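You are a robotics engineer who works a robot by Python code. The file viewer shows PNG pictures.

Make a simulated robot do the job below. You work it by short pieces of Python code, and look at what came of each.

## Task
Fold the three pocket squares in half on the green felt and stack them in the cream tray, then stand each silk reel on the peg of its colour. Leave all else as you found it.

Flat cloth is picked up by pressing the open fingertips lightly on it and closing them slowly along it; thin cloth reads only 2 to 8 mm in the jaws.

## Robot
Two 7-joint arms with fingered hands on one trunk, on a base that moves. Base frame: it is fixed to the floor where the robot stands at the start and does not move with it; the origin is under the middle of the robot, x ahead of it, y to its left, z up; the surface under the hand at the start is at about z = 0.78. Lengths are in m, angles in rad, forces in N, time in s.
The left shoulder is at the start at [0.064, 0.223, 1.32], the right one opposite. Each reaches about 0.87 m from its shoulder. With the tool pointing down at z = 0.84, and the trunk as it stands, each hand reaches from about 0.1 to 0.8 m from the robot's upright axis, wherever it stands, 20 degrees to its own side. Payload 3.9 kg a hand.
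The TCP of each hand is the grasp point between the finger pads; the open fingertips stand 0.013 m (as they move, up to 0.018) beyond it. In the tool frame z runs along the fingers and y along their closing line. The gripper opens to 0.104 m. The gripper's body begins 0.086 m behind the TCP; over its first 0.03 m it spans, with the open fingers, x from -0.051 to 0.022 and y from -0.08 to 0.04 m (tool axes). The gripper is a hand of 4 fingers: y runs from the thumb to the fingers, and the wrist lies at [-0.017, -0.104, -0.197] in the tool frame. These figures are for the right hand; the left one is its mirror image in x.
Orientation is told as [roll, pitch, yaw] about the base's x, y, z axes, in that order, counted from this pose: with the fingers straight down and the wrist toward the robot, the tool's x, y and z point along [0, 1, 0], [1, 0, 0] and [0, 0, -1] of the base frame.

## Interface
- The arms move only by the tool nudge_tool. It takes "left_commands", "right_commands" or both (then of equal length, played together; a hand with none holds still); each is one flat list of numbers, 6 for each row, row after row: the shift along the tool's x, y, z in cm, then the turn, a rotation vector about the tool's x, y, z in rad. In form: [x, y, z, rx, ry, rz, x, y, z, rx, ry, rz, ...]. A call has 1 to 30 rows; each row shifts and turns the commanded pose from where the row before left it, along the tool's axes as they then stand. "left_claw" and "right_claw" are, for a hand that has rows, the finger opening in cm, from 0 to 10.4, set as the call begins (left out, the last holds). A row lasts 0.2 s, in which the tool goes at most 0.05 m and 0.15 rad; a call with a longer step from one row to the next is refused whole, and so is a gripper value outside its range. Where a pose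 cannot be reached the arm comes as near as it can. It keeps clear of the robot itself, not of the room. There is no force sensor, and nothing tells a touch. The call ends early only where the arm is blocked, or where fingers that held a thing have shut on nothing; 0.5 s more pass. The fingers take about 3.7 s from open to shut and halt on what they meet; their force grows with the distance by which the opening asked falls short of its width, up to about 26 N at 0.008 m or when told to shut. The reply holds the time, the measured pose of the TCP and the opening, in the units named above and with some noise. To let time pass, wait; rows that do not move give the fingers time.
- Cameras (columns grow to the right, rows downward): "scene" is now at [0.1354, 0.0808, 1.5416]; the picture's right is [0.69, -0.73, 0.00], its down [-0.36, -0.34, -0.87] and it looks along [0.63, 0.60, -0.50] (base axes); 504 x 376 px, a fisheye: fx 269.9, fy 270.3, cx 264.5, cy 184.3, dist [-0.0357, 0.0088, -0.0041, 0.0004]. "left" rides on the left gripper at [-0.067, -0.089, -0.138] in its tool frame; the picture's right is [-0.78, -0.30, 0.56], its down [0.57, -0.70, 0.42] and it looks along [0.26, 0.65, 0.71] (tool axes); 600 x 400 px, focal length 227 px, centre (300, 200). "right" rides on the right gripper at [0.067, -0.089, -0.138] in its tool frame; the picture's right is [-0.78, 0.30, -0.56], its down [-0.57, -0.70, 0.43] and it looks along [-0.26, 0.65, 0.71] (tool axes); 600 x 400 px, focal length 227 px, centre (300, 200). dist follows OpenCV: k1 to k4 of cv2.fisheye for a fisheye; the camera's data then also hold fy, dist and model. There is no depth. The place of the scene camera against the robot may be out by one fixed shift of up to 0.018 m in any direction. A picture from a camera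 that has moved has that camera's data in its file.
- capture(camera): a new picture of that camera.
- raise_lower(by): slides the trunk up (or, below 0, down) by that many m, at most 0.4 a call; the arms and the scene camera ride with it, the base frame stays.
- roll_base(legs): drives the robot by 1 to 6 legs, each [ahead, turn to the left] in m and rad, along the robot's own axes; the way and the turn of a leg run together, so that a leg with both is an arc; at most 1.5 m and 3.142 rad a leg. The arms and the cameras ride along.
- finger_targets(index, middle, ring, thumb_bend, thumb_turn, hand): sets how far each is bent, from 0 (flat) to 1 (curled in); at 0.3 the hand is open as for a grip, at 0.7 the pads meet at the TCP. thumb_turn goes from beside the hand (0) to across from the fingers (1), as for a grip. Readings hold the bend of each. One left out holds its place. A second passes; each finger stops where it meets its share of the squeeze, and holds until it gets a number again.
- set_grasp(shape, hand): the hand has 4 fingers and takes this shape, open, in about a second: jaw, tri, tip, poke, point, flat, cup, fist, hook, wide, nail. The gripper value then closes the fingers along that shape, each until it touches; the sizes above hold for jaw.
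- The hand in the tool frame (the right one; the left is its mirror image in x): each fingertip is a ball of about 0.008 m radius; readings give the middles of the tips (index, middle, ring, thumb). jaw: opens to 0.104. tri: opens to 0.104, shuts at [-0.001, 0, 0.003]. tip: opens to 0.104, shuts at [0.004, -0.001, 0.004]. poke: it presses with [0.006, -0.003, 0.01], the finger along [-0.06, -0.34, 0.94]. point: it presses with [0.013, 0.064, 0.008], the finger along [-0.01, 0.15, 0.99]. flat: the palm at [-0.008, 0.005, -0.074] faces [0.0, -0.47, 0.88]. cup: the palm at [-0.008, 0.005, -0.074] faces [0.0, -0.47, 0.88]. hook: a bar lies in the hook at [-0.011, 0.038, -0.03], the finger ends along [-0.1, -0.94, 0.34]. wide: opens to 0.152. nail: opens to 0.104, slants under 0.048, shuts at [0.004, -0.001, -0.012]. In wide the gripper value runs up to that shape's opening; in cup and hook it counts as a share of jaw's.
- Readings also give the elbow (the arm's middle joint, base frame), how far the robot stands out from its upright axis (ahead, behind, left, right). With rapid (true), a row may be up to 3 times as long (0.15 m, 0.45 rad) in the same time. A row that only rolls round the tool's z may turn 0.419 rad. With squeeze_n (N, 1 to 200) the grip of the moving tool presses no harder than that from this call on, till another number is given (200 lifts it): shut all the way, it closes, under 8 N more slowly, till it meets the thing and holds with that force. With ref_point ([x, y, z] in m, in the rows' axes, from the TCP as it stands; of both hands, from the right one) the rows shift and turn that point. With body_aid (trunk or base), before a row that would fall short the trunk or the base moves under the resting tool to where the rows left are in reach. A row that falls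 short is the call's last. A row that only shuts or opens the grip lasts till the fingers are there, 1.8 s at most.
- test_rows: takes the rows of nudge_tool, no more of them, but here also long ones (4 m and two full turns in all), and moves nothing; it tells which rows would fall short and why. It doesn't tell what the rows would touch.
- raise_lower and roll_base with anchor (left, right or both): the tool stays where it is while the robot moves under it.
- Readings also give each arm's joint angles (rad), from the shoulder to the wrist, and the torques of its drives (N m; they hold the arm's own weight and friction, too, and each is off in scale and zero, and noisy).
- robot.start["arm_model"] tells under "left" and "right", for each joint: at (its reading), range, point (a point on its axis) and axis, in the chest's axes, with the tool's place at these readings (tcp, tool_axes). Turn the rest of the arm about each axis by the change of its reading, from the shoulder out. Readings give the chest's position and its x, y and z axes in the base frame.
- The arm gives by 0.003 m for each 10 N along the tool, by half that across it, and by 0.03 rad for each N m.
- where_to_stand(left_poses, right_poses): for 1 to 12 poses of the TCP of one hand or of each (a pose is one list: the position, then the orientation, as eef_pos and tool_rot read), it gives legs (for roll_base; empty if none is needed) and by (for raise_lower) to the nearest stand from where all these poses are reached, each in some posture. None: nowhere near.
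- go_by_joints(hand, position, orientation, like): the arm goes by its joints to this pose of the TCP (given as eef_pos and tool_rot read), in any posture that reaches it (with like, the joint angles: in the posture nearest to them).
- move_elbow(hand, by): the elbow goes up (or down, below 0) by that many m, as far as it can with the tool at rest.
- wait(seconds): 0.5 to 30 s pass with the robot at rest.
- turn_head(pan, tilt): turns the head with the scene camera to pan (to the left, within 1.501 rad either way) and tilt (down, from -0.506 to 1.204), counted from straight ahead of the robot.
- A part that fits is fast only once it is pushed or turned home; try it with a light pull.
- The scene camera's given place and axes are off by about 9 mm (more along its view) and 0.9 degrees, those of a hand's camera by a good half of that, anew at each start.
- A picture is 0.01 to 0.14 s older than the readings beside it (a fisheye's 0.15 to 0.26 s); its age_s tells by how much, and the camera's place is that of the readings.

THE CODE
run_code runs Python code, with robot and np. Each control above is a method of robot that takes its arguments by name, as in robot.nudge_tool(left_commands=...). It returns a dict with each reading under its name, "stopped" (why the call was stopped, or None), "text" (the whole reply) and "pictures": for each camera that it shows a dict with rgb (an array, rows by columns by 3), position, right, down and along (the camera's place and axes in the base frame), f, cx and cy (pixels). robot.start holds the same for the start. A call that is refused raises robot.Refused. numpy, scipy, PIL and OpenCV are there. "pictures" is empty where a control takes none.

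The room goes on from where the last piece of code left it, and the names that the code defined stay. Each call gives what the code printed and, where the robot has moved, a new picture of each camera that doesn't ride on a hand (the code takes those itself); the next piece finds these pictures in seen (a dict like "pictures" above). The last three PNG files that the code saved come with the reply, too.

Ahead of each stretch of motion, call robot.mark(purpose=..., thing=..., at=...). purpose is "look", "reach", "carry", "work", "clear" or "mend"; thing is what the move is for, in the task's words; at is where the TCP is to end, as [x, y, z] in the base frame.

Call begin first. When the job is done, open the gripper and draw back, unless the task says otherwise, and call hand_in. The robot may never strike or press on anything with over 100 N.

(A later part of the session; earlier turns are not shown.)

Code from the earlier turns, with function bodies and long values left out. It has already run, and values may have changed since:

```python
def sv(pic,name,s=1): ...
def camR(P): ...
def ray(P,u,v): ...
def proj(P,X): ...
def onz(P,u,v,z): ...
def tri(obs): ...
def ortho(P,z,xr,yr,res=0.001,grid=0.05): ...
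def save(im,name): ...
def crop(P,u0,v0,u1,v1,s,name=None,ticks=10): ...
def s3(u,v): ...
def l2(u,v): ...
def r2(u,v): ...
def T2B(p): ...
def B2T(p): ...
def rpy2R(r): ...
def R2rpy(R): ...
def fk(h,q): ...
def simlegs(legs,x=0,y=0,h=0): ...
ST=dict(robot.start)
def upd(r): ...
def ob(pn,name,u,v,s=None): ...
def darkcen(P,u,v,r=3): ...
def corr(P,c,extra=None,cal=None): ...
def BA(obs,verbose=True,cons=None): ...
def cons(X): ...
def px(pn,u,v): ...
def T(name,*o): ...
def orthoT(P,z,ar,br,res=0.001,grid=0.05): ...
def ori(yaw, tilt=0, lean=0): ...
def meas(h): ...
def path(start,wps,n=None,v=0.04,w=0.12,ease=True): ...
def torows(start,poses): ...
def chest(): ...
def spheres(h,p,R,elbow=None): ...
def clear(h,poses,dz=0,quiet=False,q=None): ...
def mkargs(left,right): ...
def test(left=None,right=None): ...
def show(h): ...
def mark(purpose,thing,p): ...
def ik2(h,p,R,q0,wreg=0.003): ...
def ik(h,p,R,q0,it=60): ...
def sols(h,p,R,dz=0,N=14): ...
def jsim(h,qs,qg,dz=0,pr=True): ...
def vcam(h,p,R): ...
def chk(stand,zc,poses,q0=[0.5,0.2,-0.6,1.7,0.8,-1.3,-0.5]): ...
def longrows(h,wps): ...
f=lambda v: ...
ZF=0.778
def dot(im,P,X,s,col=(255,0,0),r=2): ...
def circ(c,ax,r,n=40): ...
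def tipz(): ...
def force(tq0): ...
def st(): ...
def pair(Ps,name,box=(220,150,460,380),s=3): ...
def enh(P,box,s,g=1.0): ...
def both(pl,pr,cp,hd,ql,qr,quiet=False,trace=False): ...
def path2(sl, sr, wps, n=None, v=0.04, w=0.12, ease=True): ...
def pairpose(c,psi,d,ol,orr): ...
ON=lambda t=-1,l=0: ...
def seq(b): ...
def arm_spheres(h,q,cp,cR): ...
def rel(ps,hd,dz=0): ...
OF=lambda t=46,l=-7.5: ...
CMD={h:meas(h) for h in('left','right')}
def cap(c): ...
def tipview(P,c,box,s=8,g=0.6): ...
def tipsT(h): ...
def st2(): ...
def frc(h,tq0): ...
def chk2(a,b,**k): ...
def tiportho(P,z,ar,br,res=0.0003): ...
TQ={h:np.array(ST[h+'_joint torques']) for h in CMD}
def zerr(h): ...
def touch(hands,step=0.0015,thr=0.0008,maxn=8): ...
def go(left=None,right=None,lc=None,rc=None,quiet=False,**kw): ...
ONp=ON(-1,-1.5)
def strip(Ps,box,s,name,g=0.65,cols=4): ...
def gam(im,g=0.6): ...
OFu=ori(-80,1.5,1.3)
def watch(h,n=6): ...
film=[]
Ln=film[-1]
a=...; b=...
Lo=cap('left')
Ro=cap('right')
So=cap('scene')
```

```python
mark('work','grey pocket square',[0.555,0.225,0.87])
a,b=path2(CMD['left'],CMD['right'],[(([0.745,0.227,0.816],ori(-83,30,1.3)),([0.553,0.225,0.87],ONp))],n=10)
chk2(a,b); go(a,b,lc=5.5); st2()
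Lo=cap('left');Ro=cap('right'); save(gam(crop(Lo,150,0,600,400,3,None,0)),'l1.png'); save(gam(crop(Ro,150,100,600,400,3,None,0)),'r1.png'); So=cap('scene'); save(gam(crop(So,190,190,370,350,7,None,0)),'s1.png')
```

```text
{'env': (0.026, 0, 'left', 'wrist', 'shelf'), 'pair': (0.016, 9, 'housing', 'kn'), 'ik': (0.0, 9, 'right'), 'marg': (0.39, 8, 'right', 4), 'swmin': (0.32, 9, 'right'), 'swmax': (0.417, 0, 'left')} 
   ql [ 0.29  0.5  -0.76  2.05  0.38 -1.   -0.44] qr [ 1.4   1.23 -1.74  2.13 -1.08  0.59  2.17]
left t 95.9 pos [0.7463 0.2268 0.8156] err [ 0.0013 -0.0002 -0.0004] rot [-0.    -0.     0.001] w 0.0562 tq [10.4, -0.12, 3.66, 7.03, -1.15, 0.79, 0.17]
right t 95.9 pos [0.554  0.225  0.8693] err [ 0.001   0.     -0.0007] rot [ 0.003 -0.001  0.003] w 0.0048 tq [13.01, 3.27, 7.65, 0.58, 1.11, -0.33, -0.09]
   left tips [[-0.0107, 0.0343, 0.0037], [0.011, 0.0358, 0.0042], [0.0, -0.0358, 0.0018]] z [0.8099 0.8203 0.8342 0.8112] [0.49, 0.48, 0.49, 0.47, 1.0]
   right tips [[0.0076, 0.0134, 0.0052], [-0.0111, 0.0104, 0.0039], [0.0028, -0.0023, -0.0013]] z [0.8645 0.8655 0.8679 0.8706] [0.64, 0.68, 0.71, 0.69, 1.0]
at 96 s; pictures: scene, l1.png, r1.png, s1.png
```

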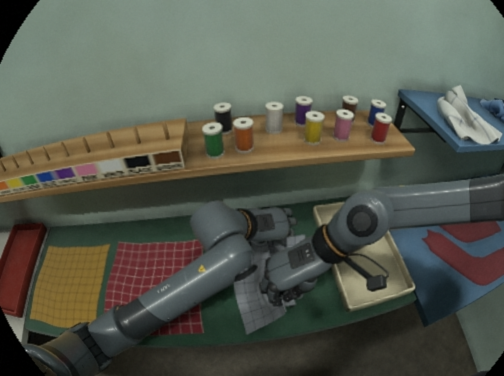

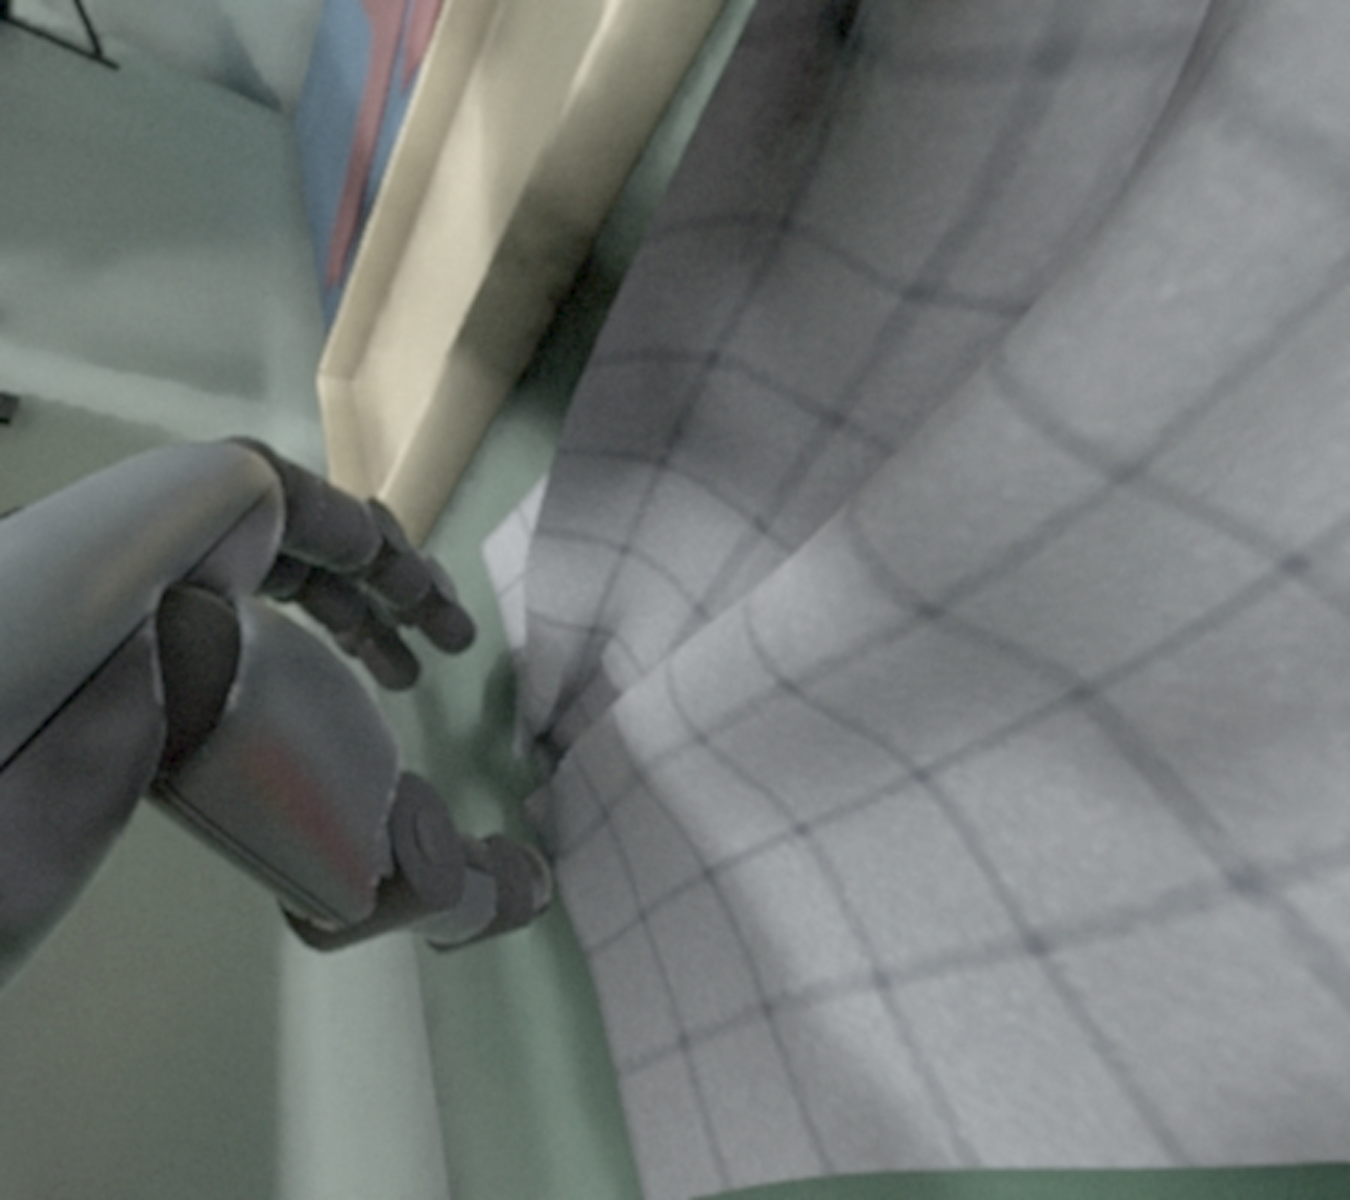

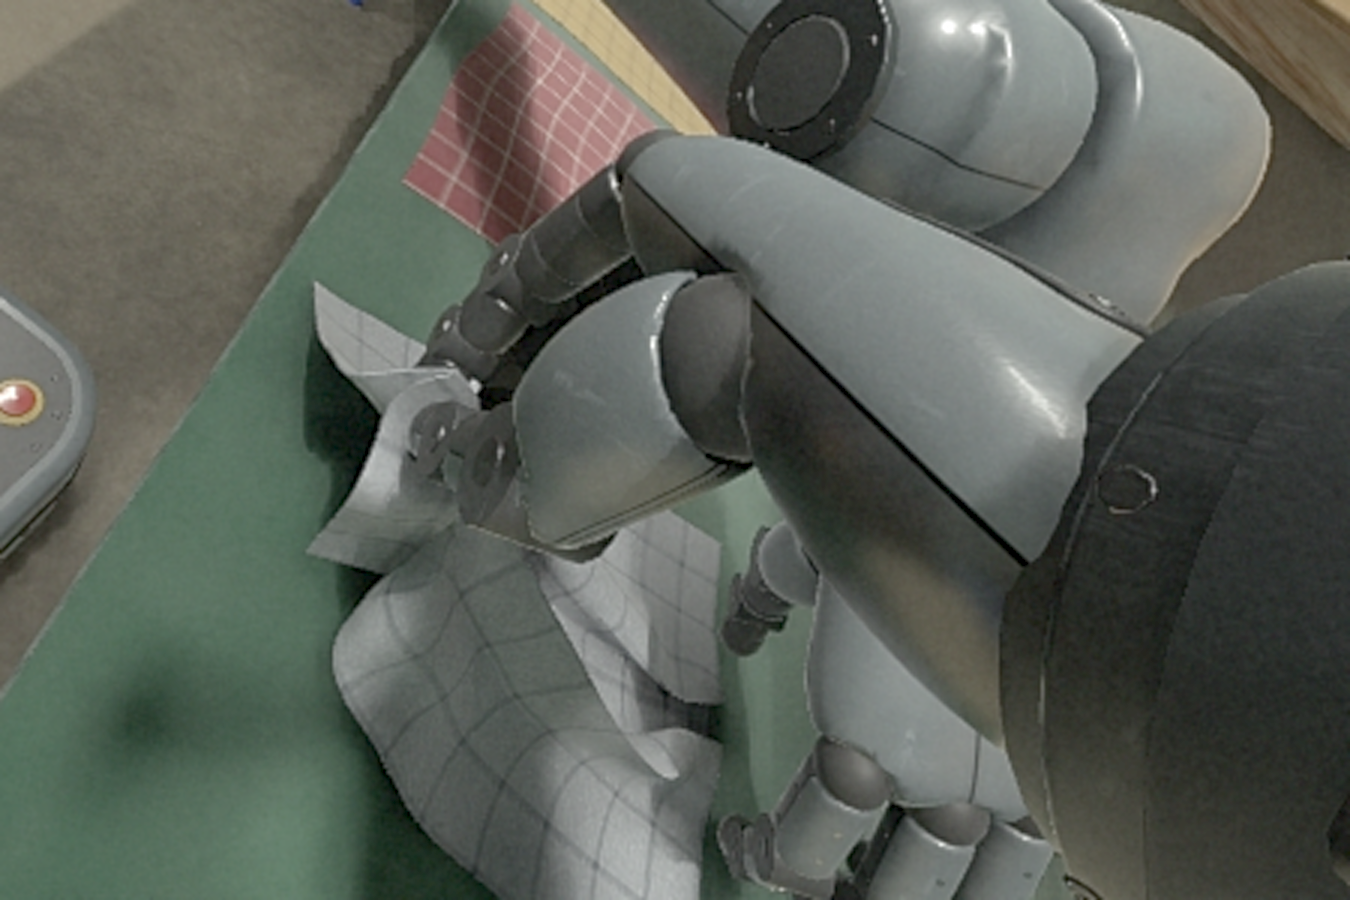

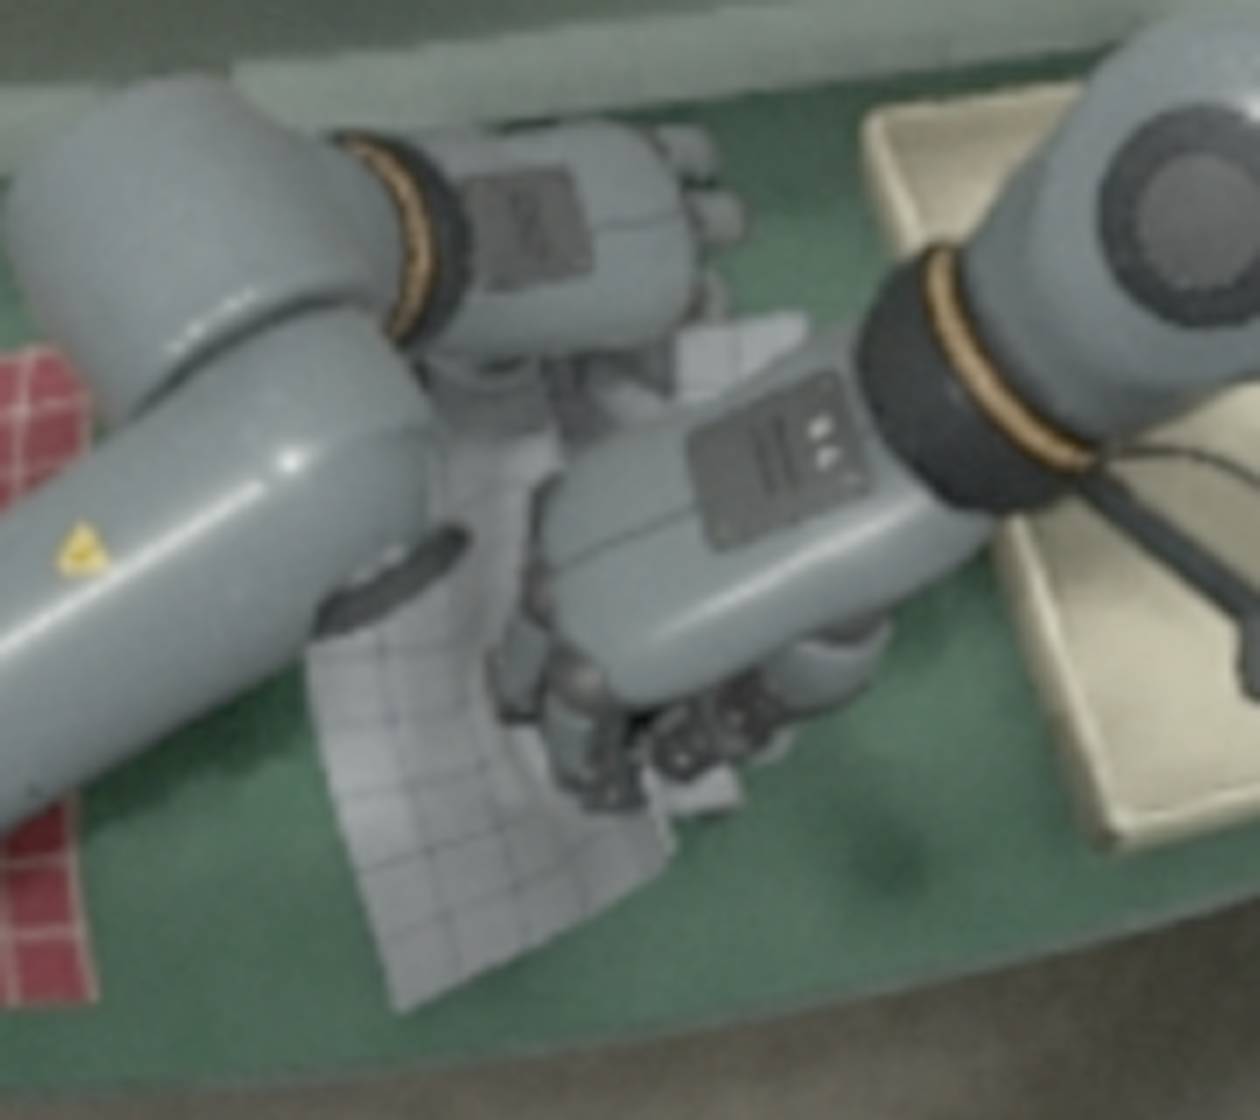

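```python
mark('mend','grey pocket square',[0.735,0.228,0.80])
a,b=path2(CMD['left'],CMD['right'],[(([0.738,0.228,0.812],ori(-81,16,1.3)),([0.545,0.225,0.83],ONp)),(([0.735,0.228,0.804],ori(-80,4,1.3)),([0.542,0.225,0.80],ONp))],n=9)
chk2(a,b); go(a,b,lc=3.4); st2()
Lo=cap('left'); save(gam(crop(Lo,150,50,600,400,3,None,0)),'l1.png'); save(gam(tiportho(Lo,ZF+0.003,(0.60,0.81),(0.11,0.34),0.00025)),'o.png')
```

```text
{'env': (0.008, 6, 'left', 'wrist', 'shelf'), 'pair': (0.019, 0, 'housing', 'kn'), 'ik': (0.0, 8, 'right'), 'marg': (0.39, 0, 'right', 4), 'swmin': (0.32, 0, 'right'), 'swmax': (0.454, 8, 'left')} 
   ql [ 0.43  0.45 -0.64  1.9   0.83 -1.25 -0.37] qr [ 1.28  1.14 -1.81  2.05 -1.17  0.48  2.12]
left t 98.1 pos [0.7354 0.2281 0.8039] err [ 0.0004  0.0001 -0.0001] rot [-0.005  0.002  0.006] w 0.0326 tq [12.6, -0.28, 4.01, 6.18, -0.74, 0.77, 0.07]
right t 98.1 pos [0.5426 0.2255 0.7988] err [ 0.0006  0.0005 -0.0012] rot [0.001 0.001 0.003] w 0.0048 tq [13.16, 3.72, 7.08, 1.08, 0.96, -0.32, -0.1]
   left tips [[-0.0087, 0.0231, 0.0038], [0.0114, 0.0245, 0.0039], [0.0003, -0.0258, 0.0026]] z [0.8004 0.8017 0.8066 0.8003] [0.57, 0.56, 0.57, 0.58, 1.0]
   right tips [[0.0076, 0.0134, 0.0052], [-0.0111, 0.0104, 0.0039], [0.0028, -0.0023, -0.0013]] z [0.7941 0.795  0.7973 0.8001] [0.64, 0.68, 0.71, 0.69, 1.0]
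at 98 s; pictures: scene, l1.png, o.png
```

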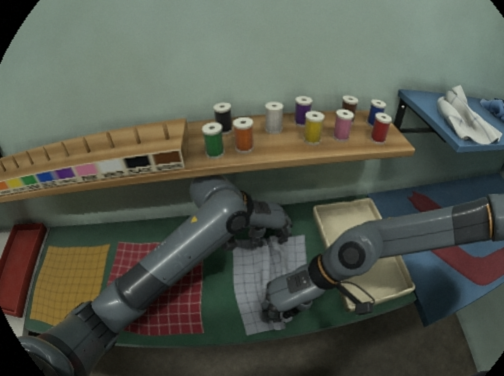

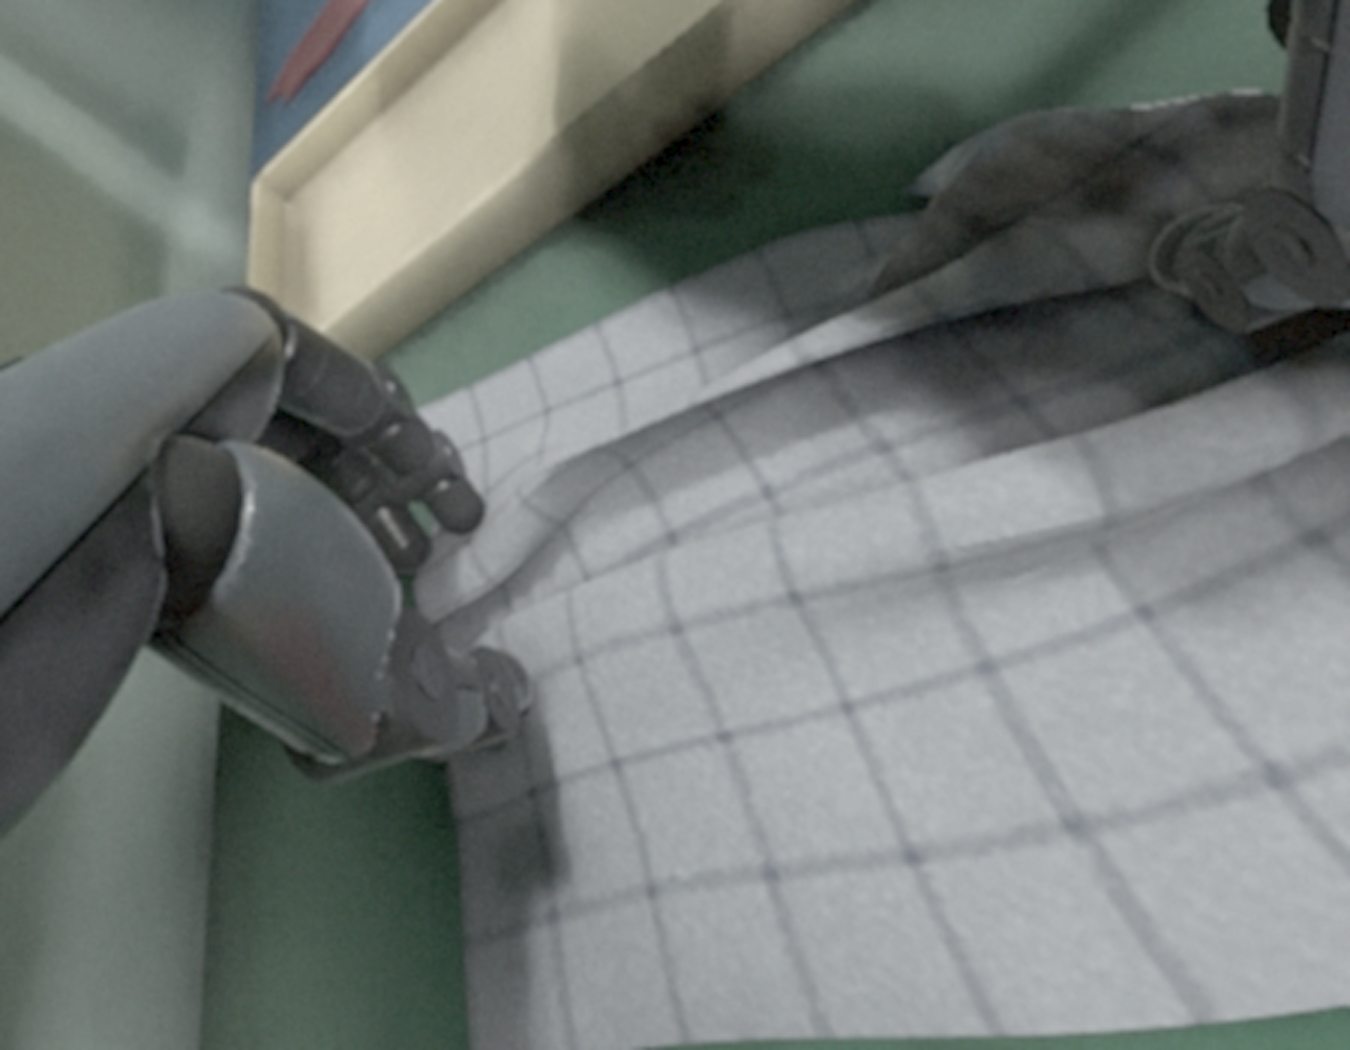

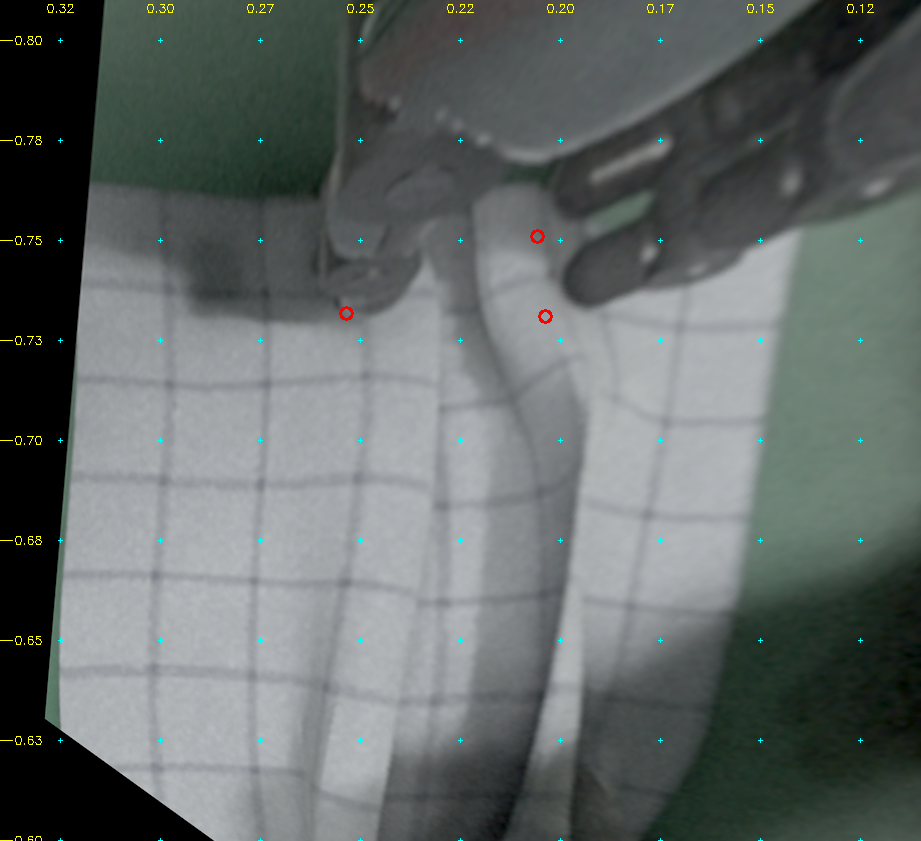

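```python
go(path(CMD['left'],[([0.733,0.222,0.797],OFu),([0.733,0.222,0.7905],OFu)],n=3)); print(frc('left',TQ['left']))
go(path(CMD['left'],[([0.733,0.2235,0.7890],OFu)],n=13,ease=False),lc=10.4); st2(); print(frc('left',TQ['left']))
Lo=cap('left'); save(gam(crop(Lo,150,50,600,400,3,None,0)),'l1.png'); save(gam(tiportho(Lo,ZF+0.001,(0.60,0.81),(0.08,0.34),0.00025)),'o.png')
```

```text
left t 99.2 pos [0.7337 0.2222 0.7926] err [0.0007 0.0002 0.0021] rot [0.006 0.    0.005] w 0.0328 tq [11.87, -0.64, 3.39, 5.14, -0.45, 0.35, 0.13]
[0.6383 1.0397 4.0533]
left t 102.7 pos [0.7336 0.2232 0.7903] err [ 0.0006 -0.0003  0.0013] rot [0.009 0.001 0.005] w 0.099 tq [11.54, 0.19, 3.68, 5.65, -0.67, 0.53, 0.12]
   left tips [[-0.0115, 0.0581, 0.0036], [0.0107, 0.0599, 0.0027], [0.0001, -0.0599, 0.0005]] z [0.7875 0.7889 0.7915 0.7887] [0.3, 0.3, 0.3, 0.19, 0.98]
   right tips [[0.0076, 0.0134, 0.0052], [-0.0111, 0.0104, 0.0039], [0.0028, -0.0023, -0.0013]] z [0.7943 0.7951 0.7975 0.8003] [0.64, 0.68, 0.71, 0.69, 1.0]
[ 1.8115 -1.2483  2.5168]
at 103 s; pictures: scene, l1.png, o.png
```

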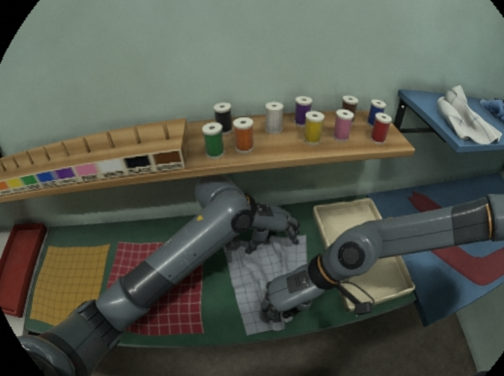

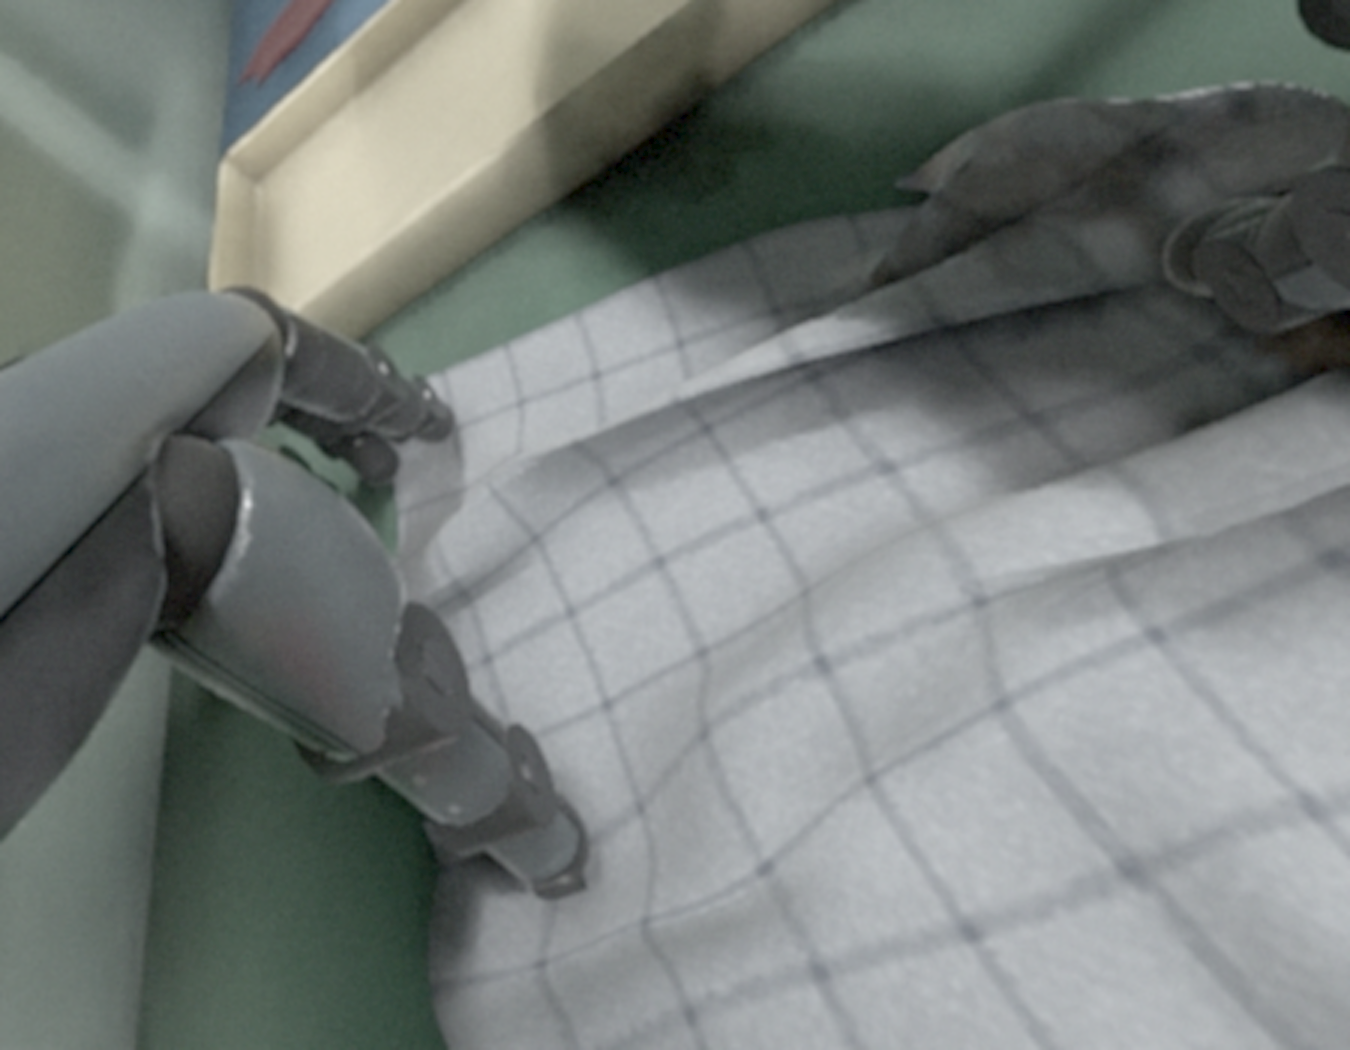

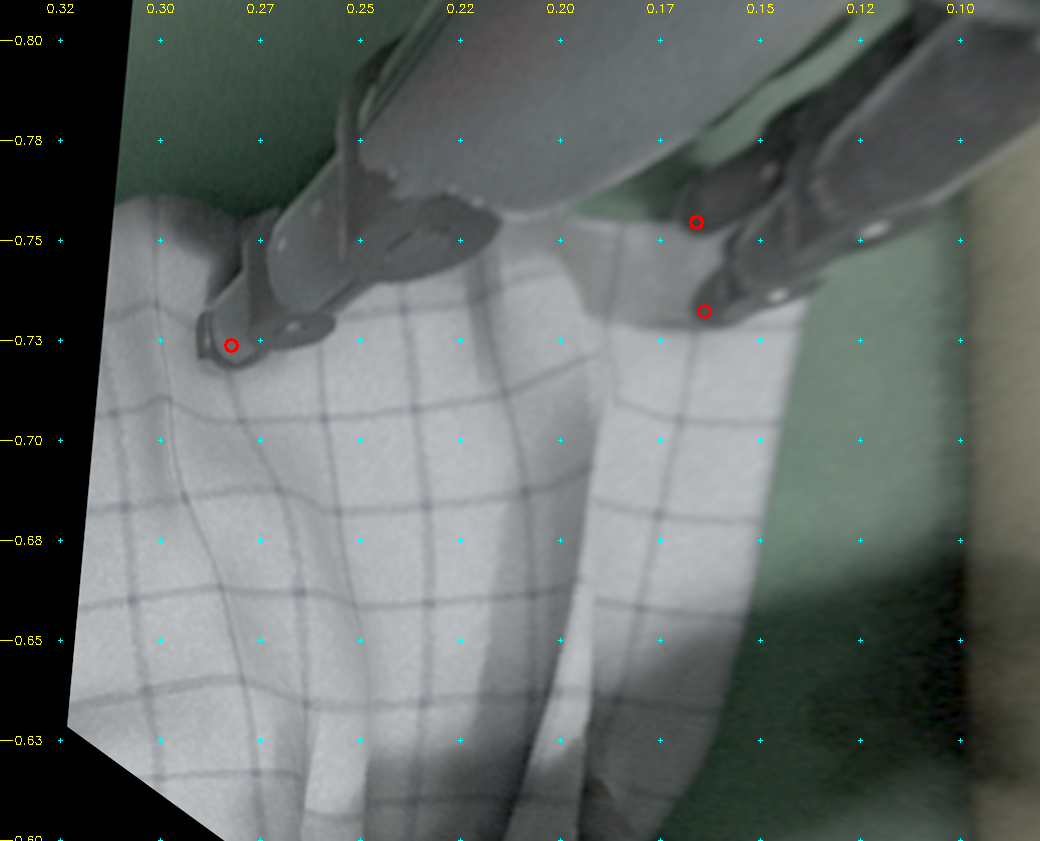

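```python
OFu=ori(-82,1.0,1.3)
go(path(CMD['left'],[([0.733,0.225,0.80],OFu)],n=2))
a=path(CMD['left'],[([0.733,0.238,0.8005],OFu)],n=10); go(a,lc=4.6); st2(); TQ['left']=np.array(ST['left_joint torques'])
Lo=cap('left'); save(gam(crop(Lo,150,50,600,400,3,None,0)),'l1.png'); save(gam(tiportho(Lo,ZF+0.001,(0.60,0.81),(0.11,0.34),0.00025)),'o.png')
```

```text
left t 103.4 pos [0.7337 0.2254 0.7998] err [ 0.0007  0.0004 -0.0002] rot [ 0.004 -0.002 -0.001] w 0.099 tq [13.44, 0.37, 4.72, 6.17, -0.54, 0.56, 0.14]
left t 106.8 pos [0.7334 0.238  0.8001] err [ 0.0004 -0.     -0.0004] rot [ 0.004 -0.004 -0.003] w 0.0458 tq [12.53, 1.03, 4.93, 6.63, -0.47, 0.61, 0.09]
   left tips [[-0.0101, 0.032, 0.0037], [0.011, 0.0307, 0.0034], [0.0003, -0.0315, 0.0033]] z [0.797  0.7975 0.8004 0.7961] [0.52, 0.53, 0.52, 0.54, 1.0]
   right tips [[0.0076, 0.0134, 0.0052], [-0.0111, 0.0104, 0.0039], [0.0028, -0.0023, -0.0013]] z [0.7943 0.7951 0.7975 0.8003] [0.64, 0.68, 0.71, 0.69, 1.0]
at 107 s; pictures: scene, l1.png, o.png
```

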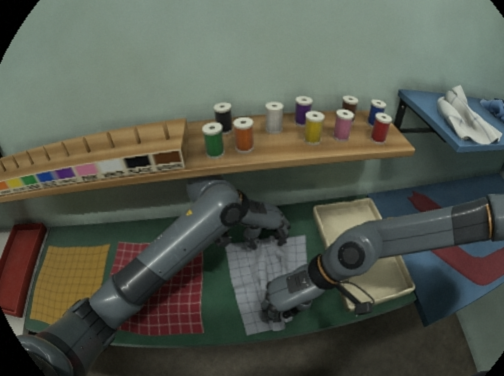

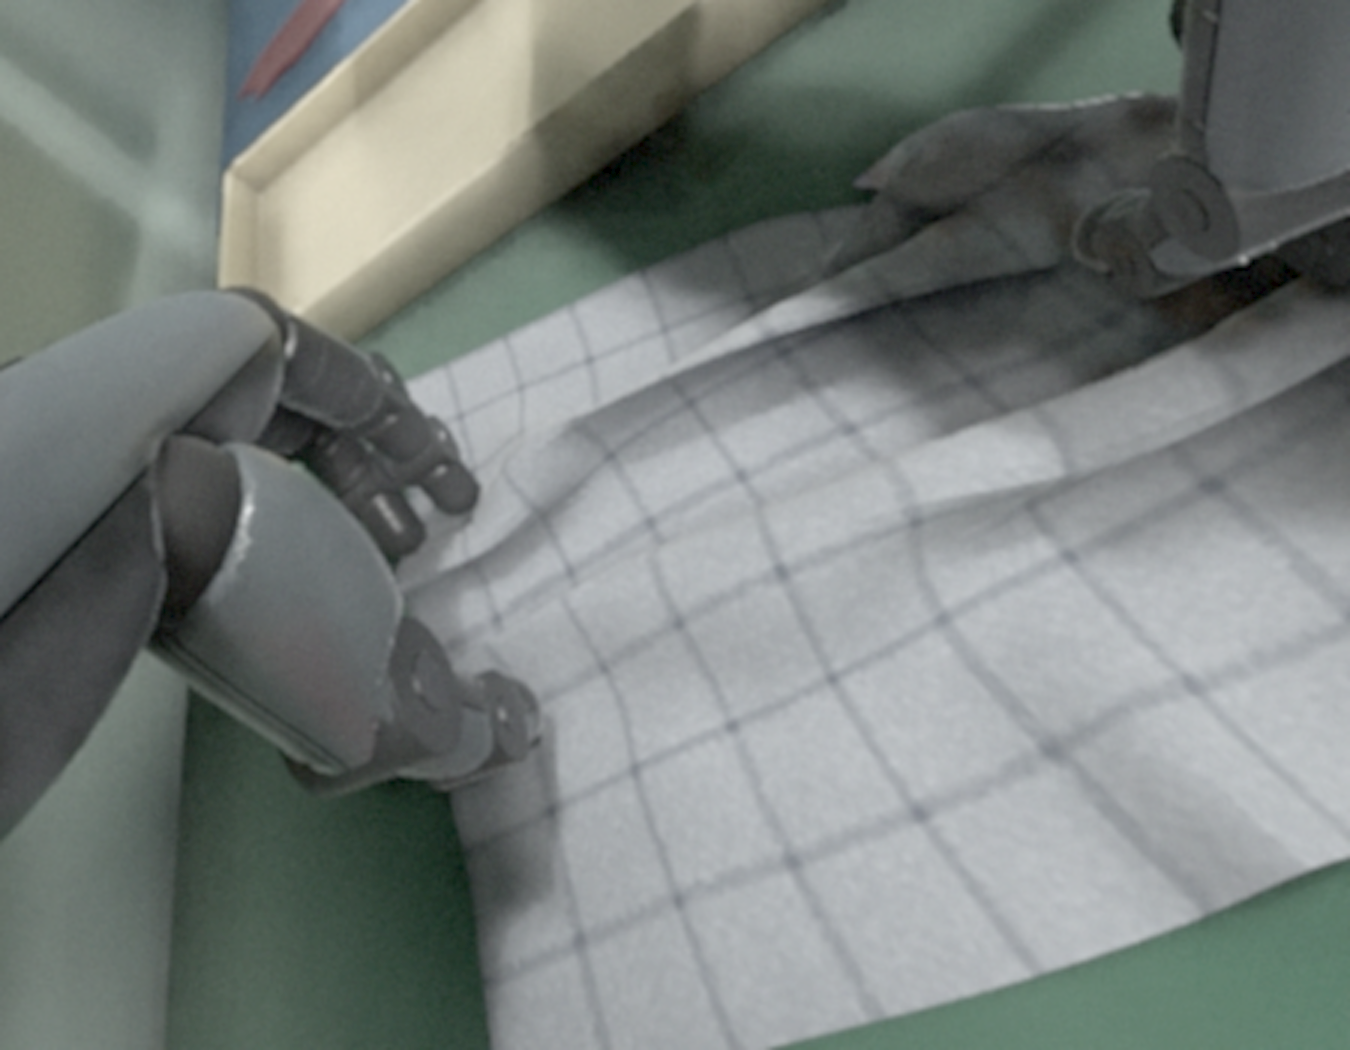

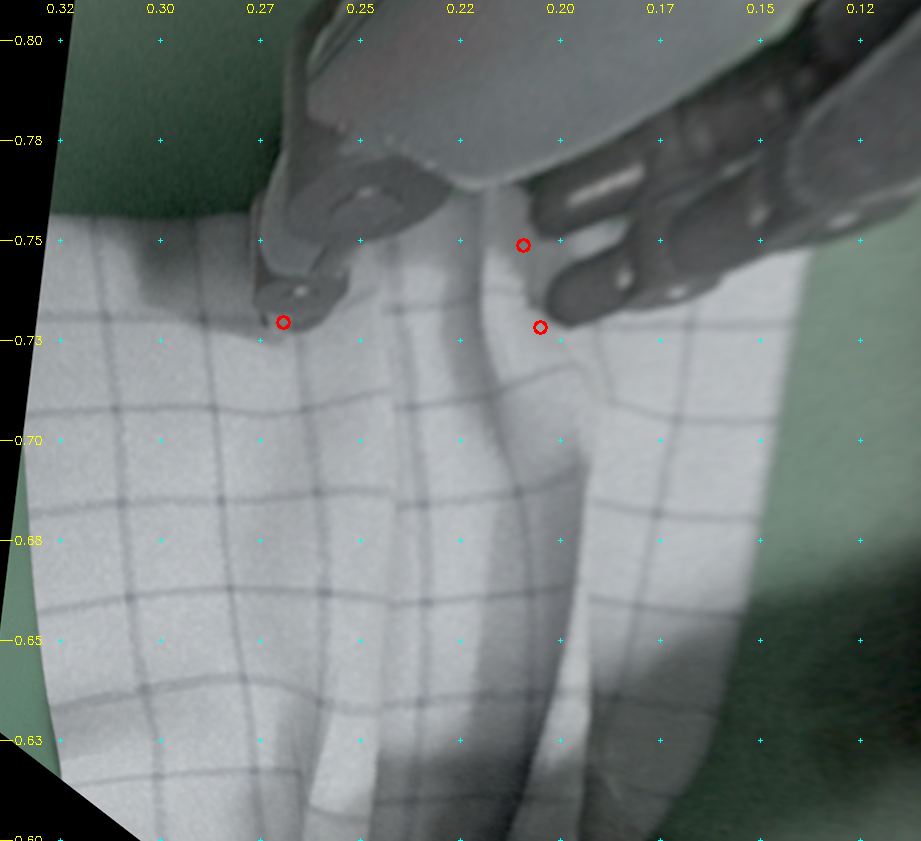

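```python
go(path(CMD['left'],[([0.733,0.2435,0.8005],OFu)],n=3),lc=3.6); st2()
go(path(CMD['left'],[([0.733,0.2435,0.7915],OFu)],n=3)); st2(); print(frc('left',TQ['left']))
film=[cap('left')]
mark('work','grey pocket square',[0.733,0.2435,0.789])
go([(np.array([0.733,0.2435,0.7875]),OFu)],lc=0); print(frc('left',TQ['left'])); film.append(cap('left'))
watch('left',5)
strip(film,(260,180,390,330),4,'c.png',0.7,3)
```

```text
left t 107.7 pos [0.733  0.2437 0.8008] err [-0.      0.0002  0.0003] rot [ 0.004 -0.002 -0.003] w 0.0328 tq [12.74, 0.61, 4.74, 6.64, -0.59, 0.6, 0.13]
   left tips [[-0.0095, 0.0226, 0.004], [0.0108, 0.0253, 0.004], [-0.0005, -0.0224, 0.0026]] z [0.7972 0.7975 0.8021 0.7977] [0.58, 0.57, 0.58, 0.59, 1.0]
   right tips [[0.0076, 0.0134, 0.0052], [-0.0111, 0.0104, 0.0039], [0.0028, -0.0023, -0.0013]] z [0.7943 0.7951 0.7975 0.8003] [0.64, 0.68, 0.71, 0.69, 1.0]
left t 108.5 pos [0.734  0.2434 0.7928] err [ 0.001  -0.0001  0.0013] rot [ 0.004 -0.002 -0.001] w 0.0344 tq [11.3, 0.5, 3.97, 5.43, -0.77, 0.54, -0.01]
   left tips [[-0.0089, 0.0252, 0.0038], [0.0115, 0.0265, 0.0046], [0.0, -0.0271, 0.0032]] z [0.7894 0.7889 0.7936 0.789 ] [0.56, 0.56, 0.56, 0.56, 1.0]
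   right tips [[0.0076, 0.0134, 0.0052], [-0.0111, 0.0104, 0.0039], [0.0028, -0.0023, -0.0013]] z [0.7944 0.7952 0.7976 0.8004] [0.64, 0.68, 0.71, 0.69, 1.0]
[-1.4916  2.4646  4.5447]
left t 109.2 pos [0.7337 0.2444 0.793 ] err [0.0007 0.0009 0.0055] rot [ 0.009 -0.    -0.003] w 0.0246 tq [10.17, 0.74, 1.97, 3.48, -0.58, 0.44, -0.03]
[-3.4144  5.1218 10.8318]
109.7 0.009 [[-0.0066, 0.0092, 0.0036], [0.011, 0.0096, 0.0039], [0.0001, -0.0228, 0.0041]] [0.7898 0.7898 0.789 ] [-4.1  7.2 11.8]
110.3 0.0 [[-0.006, 0.0008, 0.0036], [0.0112, 0.002, 0.0042], [0.0006, -0.0199, 0.0054]] [0.7902 0.7899 0.7883] [-3.4  6.7 11.2]
110.8 0.0 [[-0.0069, 0.0002, 0.0028], [0.0107, 0.0022, 0.0052], [0.0013, -0.0142, 0.0052]] [0.791  0.7889 0.7885] [-2.1  7.5 12.7]
at 111 s; pictures: scene, c.png
```

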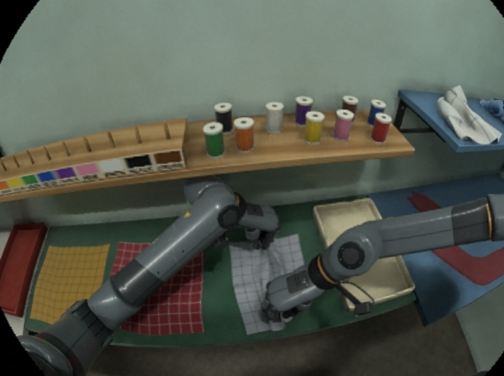

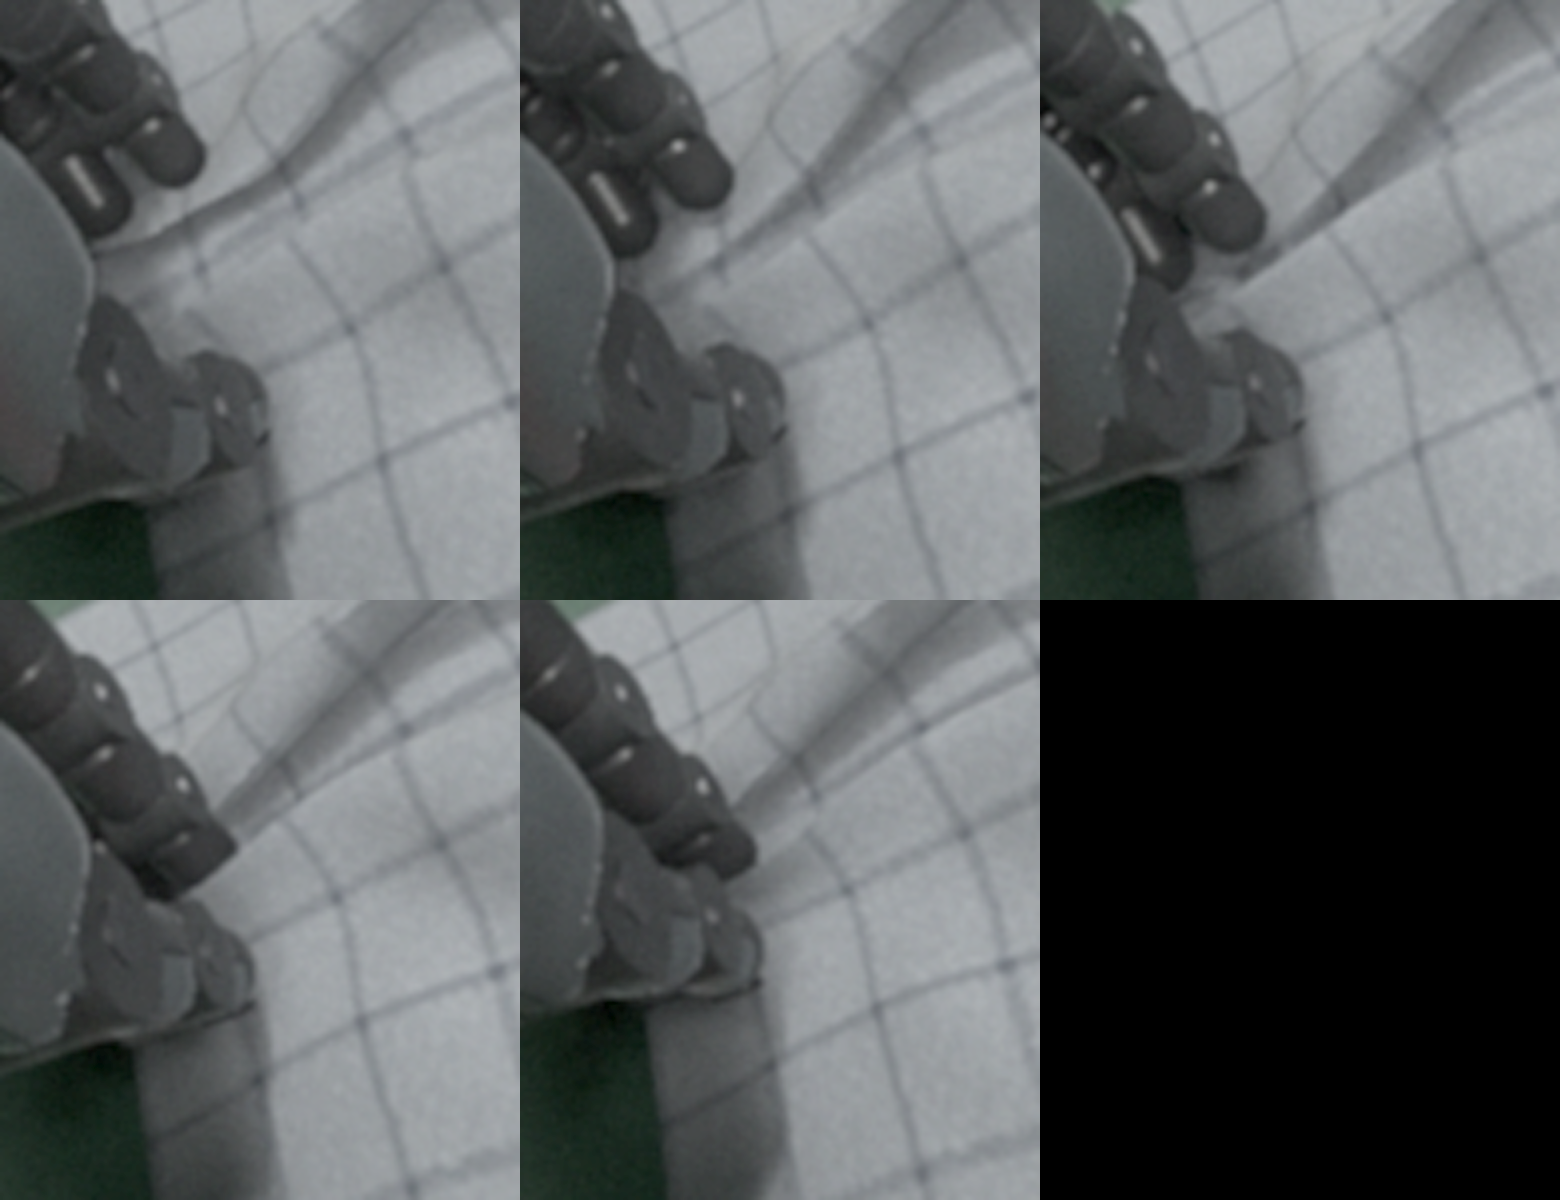

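```python
upd(robot.wait(seconds=0.5)); st2(); film=[cap('left')]
go(path(CMD['left'],[([0.733,0.2435,0.797],ori(-82,6,1.3)),([0.733,0.2435,0.808],ori(-82,14,1.3))],n=4)); st2(); film.append(cap('left'))
strip(film,(260,180,390,330),6,'c.png',0.7,2)
```

```text
left tips [[-0.0074, -0.0003, 0.0024], [0.0111, 0.0028, 0.005], [0.0018, -0.0115, 0.0038]] z [0.7907 0.7884 0.7927 0.7892] [0.71, 0.71, 0.72, 0.7, 1.0]
   right tips [[0.0076, 0.0134, 0.0052], [-0.0111, 0.0104, 0.0039], [0.0028, -0.0023, -0.0013]] z [0.7944 0.7953 0.7977 0.8004] [0.64, 0.68, 0.71, 0.69, 1.0]
left t 113.2 pos [0.734  0.2431 0.8077] err [ 0.001  -0.0004 -0.0003] rot [ 0.006 -0.005 -0.   ] w 0.0 tq [11.98, 0.53, 4.45, 6.48, -0.76, 0.63, 0.17]
   left tips [[-0.0074, -0.0003, 0.0024], [0.0111, 0.0028, 0.005], [0.0018, -0.0115, 0.0038]] z [0.8036 0.8056 0.8135 0.8039] [0.71, 0.71, 0.72, 0.7, 1.0]
   right tips [[0.0076, 0.0134, 0.0052], [-0.0111, 0.0104, 0.0039], [0.0028, -0.0023, -0.0013]] z [0.7943 0.7951 0.7975 0.8003] [0.64, 0.68, 0.71, 0.69, 1.0]
at 113 s; pictures: scene, c.png
```

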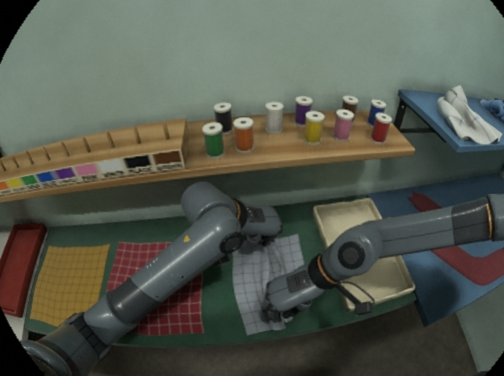

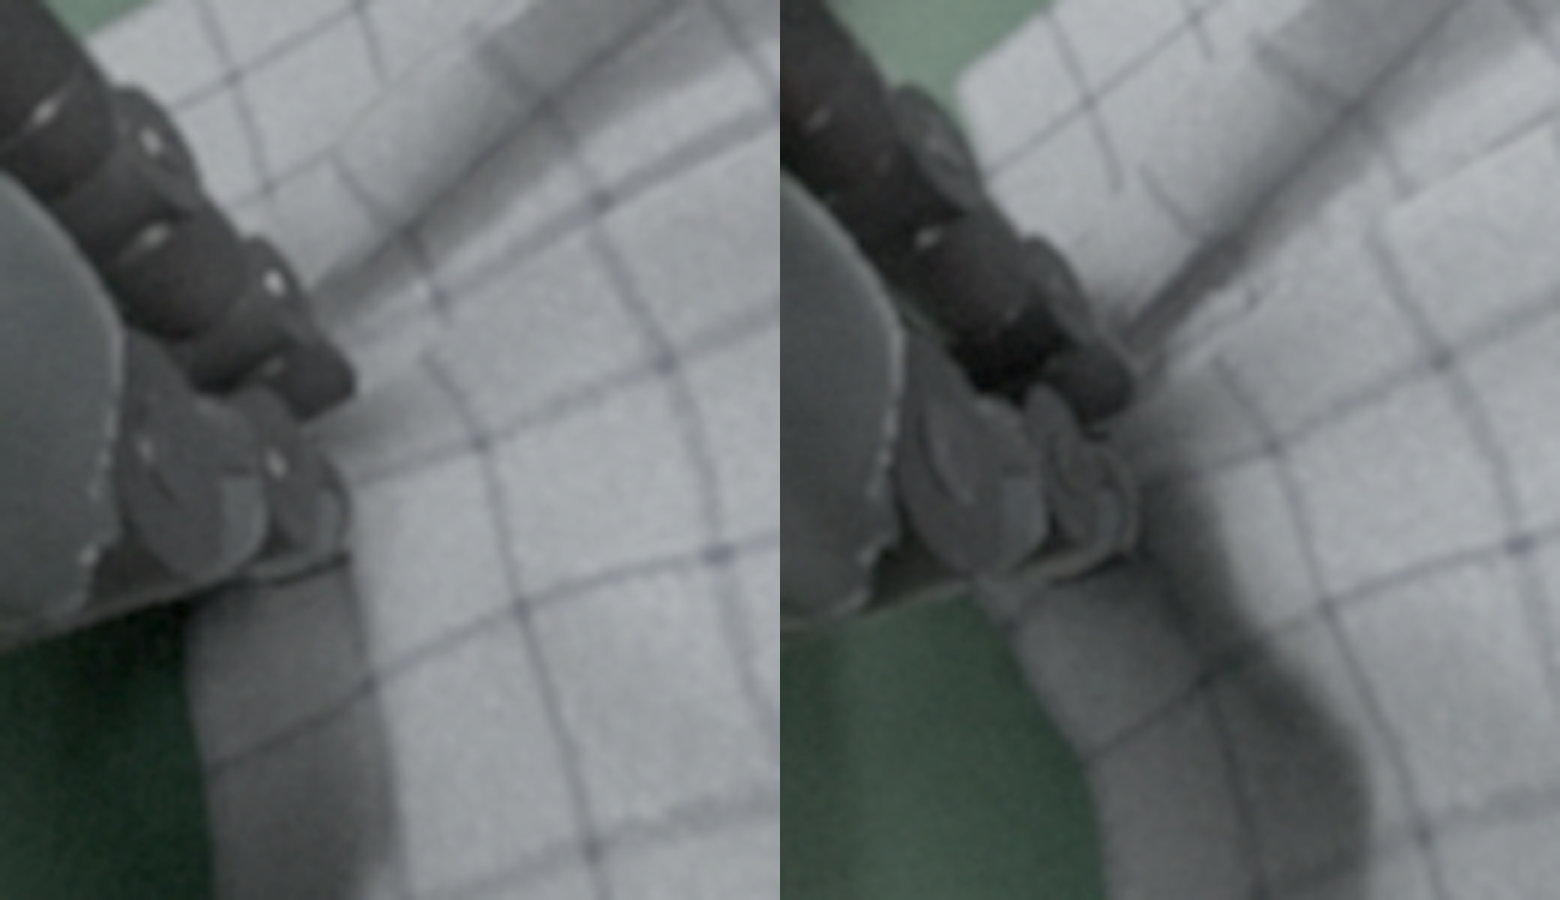

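```python
a,b=path2(CMD['left'],CMD['right'],[(([0.735,0.238,0.835],ori(-83,33,1.3)),([0.545,0.228,0.835],ONp))],n=6)
chk2(a,b); go(a,b); st2()
Lo=cap('left');Ro=cap('right'); save(gam(crop(Lo,150,0,600,400,3,None,0)),'l1.png'); save(gam(crop(Ro,150,100,600,400,3,None,0)),'r1.png')
```

```text
{'env': (0.015, 0, 'left', 'wrist', 'shelf'), 'pair': (0.032, 5, 'cam', 'kn'), 'ik': (0.0, 5, 'right'), 'marg': (0.38, 4, 'left', 4), 'swmin': (0.326, 5, 'right'), 'swmax': (0.418, 0, 'left')} 
   ql [ 0.25  0.52 -0.75  2.14  0.32 -1.02 -0.45] qr [ 1.33  1.18 -1.76  2.1  -1.15  0.53  2.17]
left t 114.9 pos [0.736  0.2382 0.8344] err [ 0.001   0.0002 -0.0006] rot [0.    0.    0.002] w 0.0 tq [10.1, -1.05, 3.88, 6.79, -1.28, 0.95, 0.16]
right t 114.9 pos [0.5459 0.2283 0.8339] err [ 0.0009  0.0003 -0.0011] rot [ 0.001 -0.001  0.003] w 0.0048 tq [12.74, 3.4, 7.38, 1.12, 1.15, -0.26, -0.1]
   left tips [[-0.0074, -0.0003, 0.0024], [0.0111, 0.0028, 0.005], [0.0018, -0.0115, 0.0038]] z [0.8284 0.8364 0.8493 0.8312] [0.71, 0.71, 0.72, 0.7, 1.0]
   right tips [[0.0076, 0.0134, 0.0052], [-0.0111, 0.0104, 0.0039], [0.0028, -0.0023, -0.0013]] z [0.8292 0.8301 0.8325 0.8352] [0.64, 0.68, 0.71, 0.69, 1.0]
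at 115 s; pictures: scene, l1.png, r1.png
```

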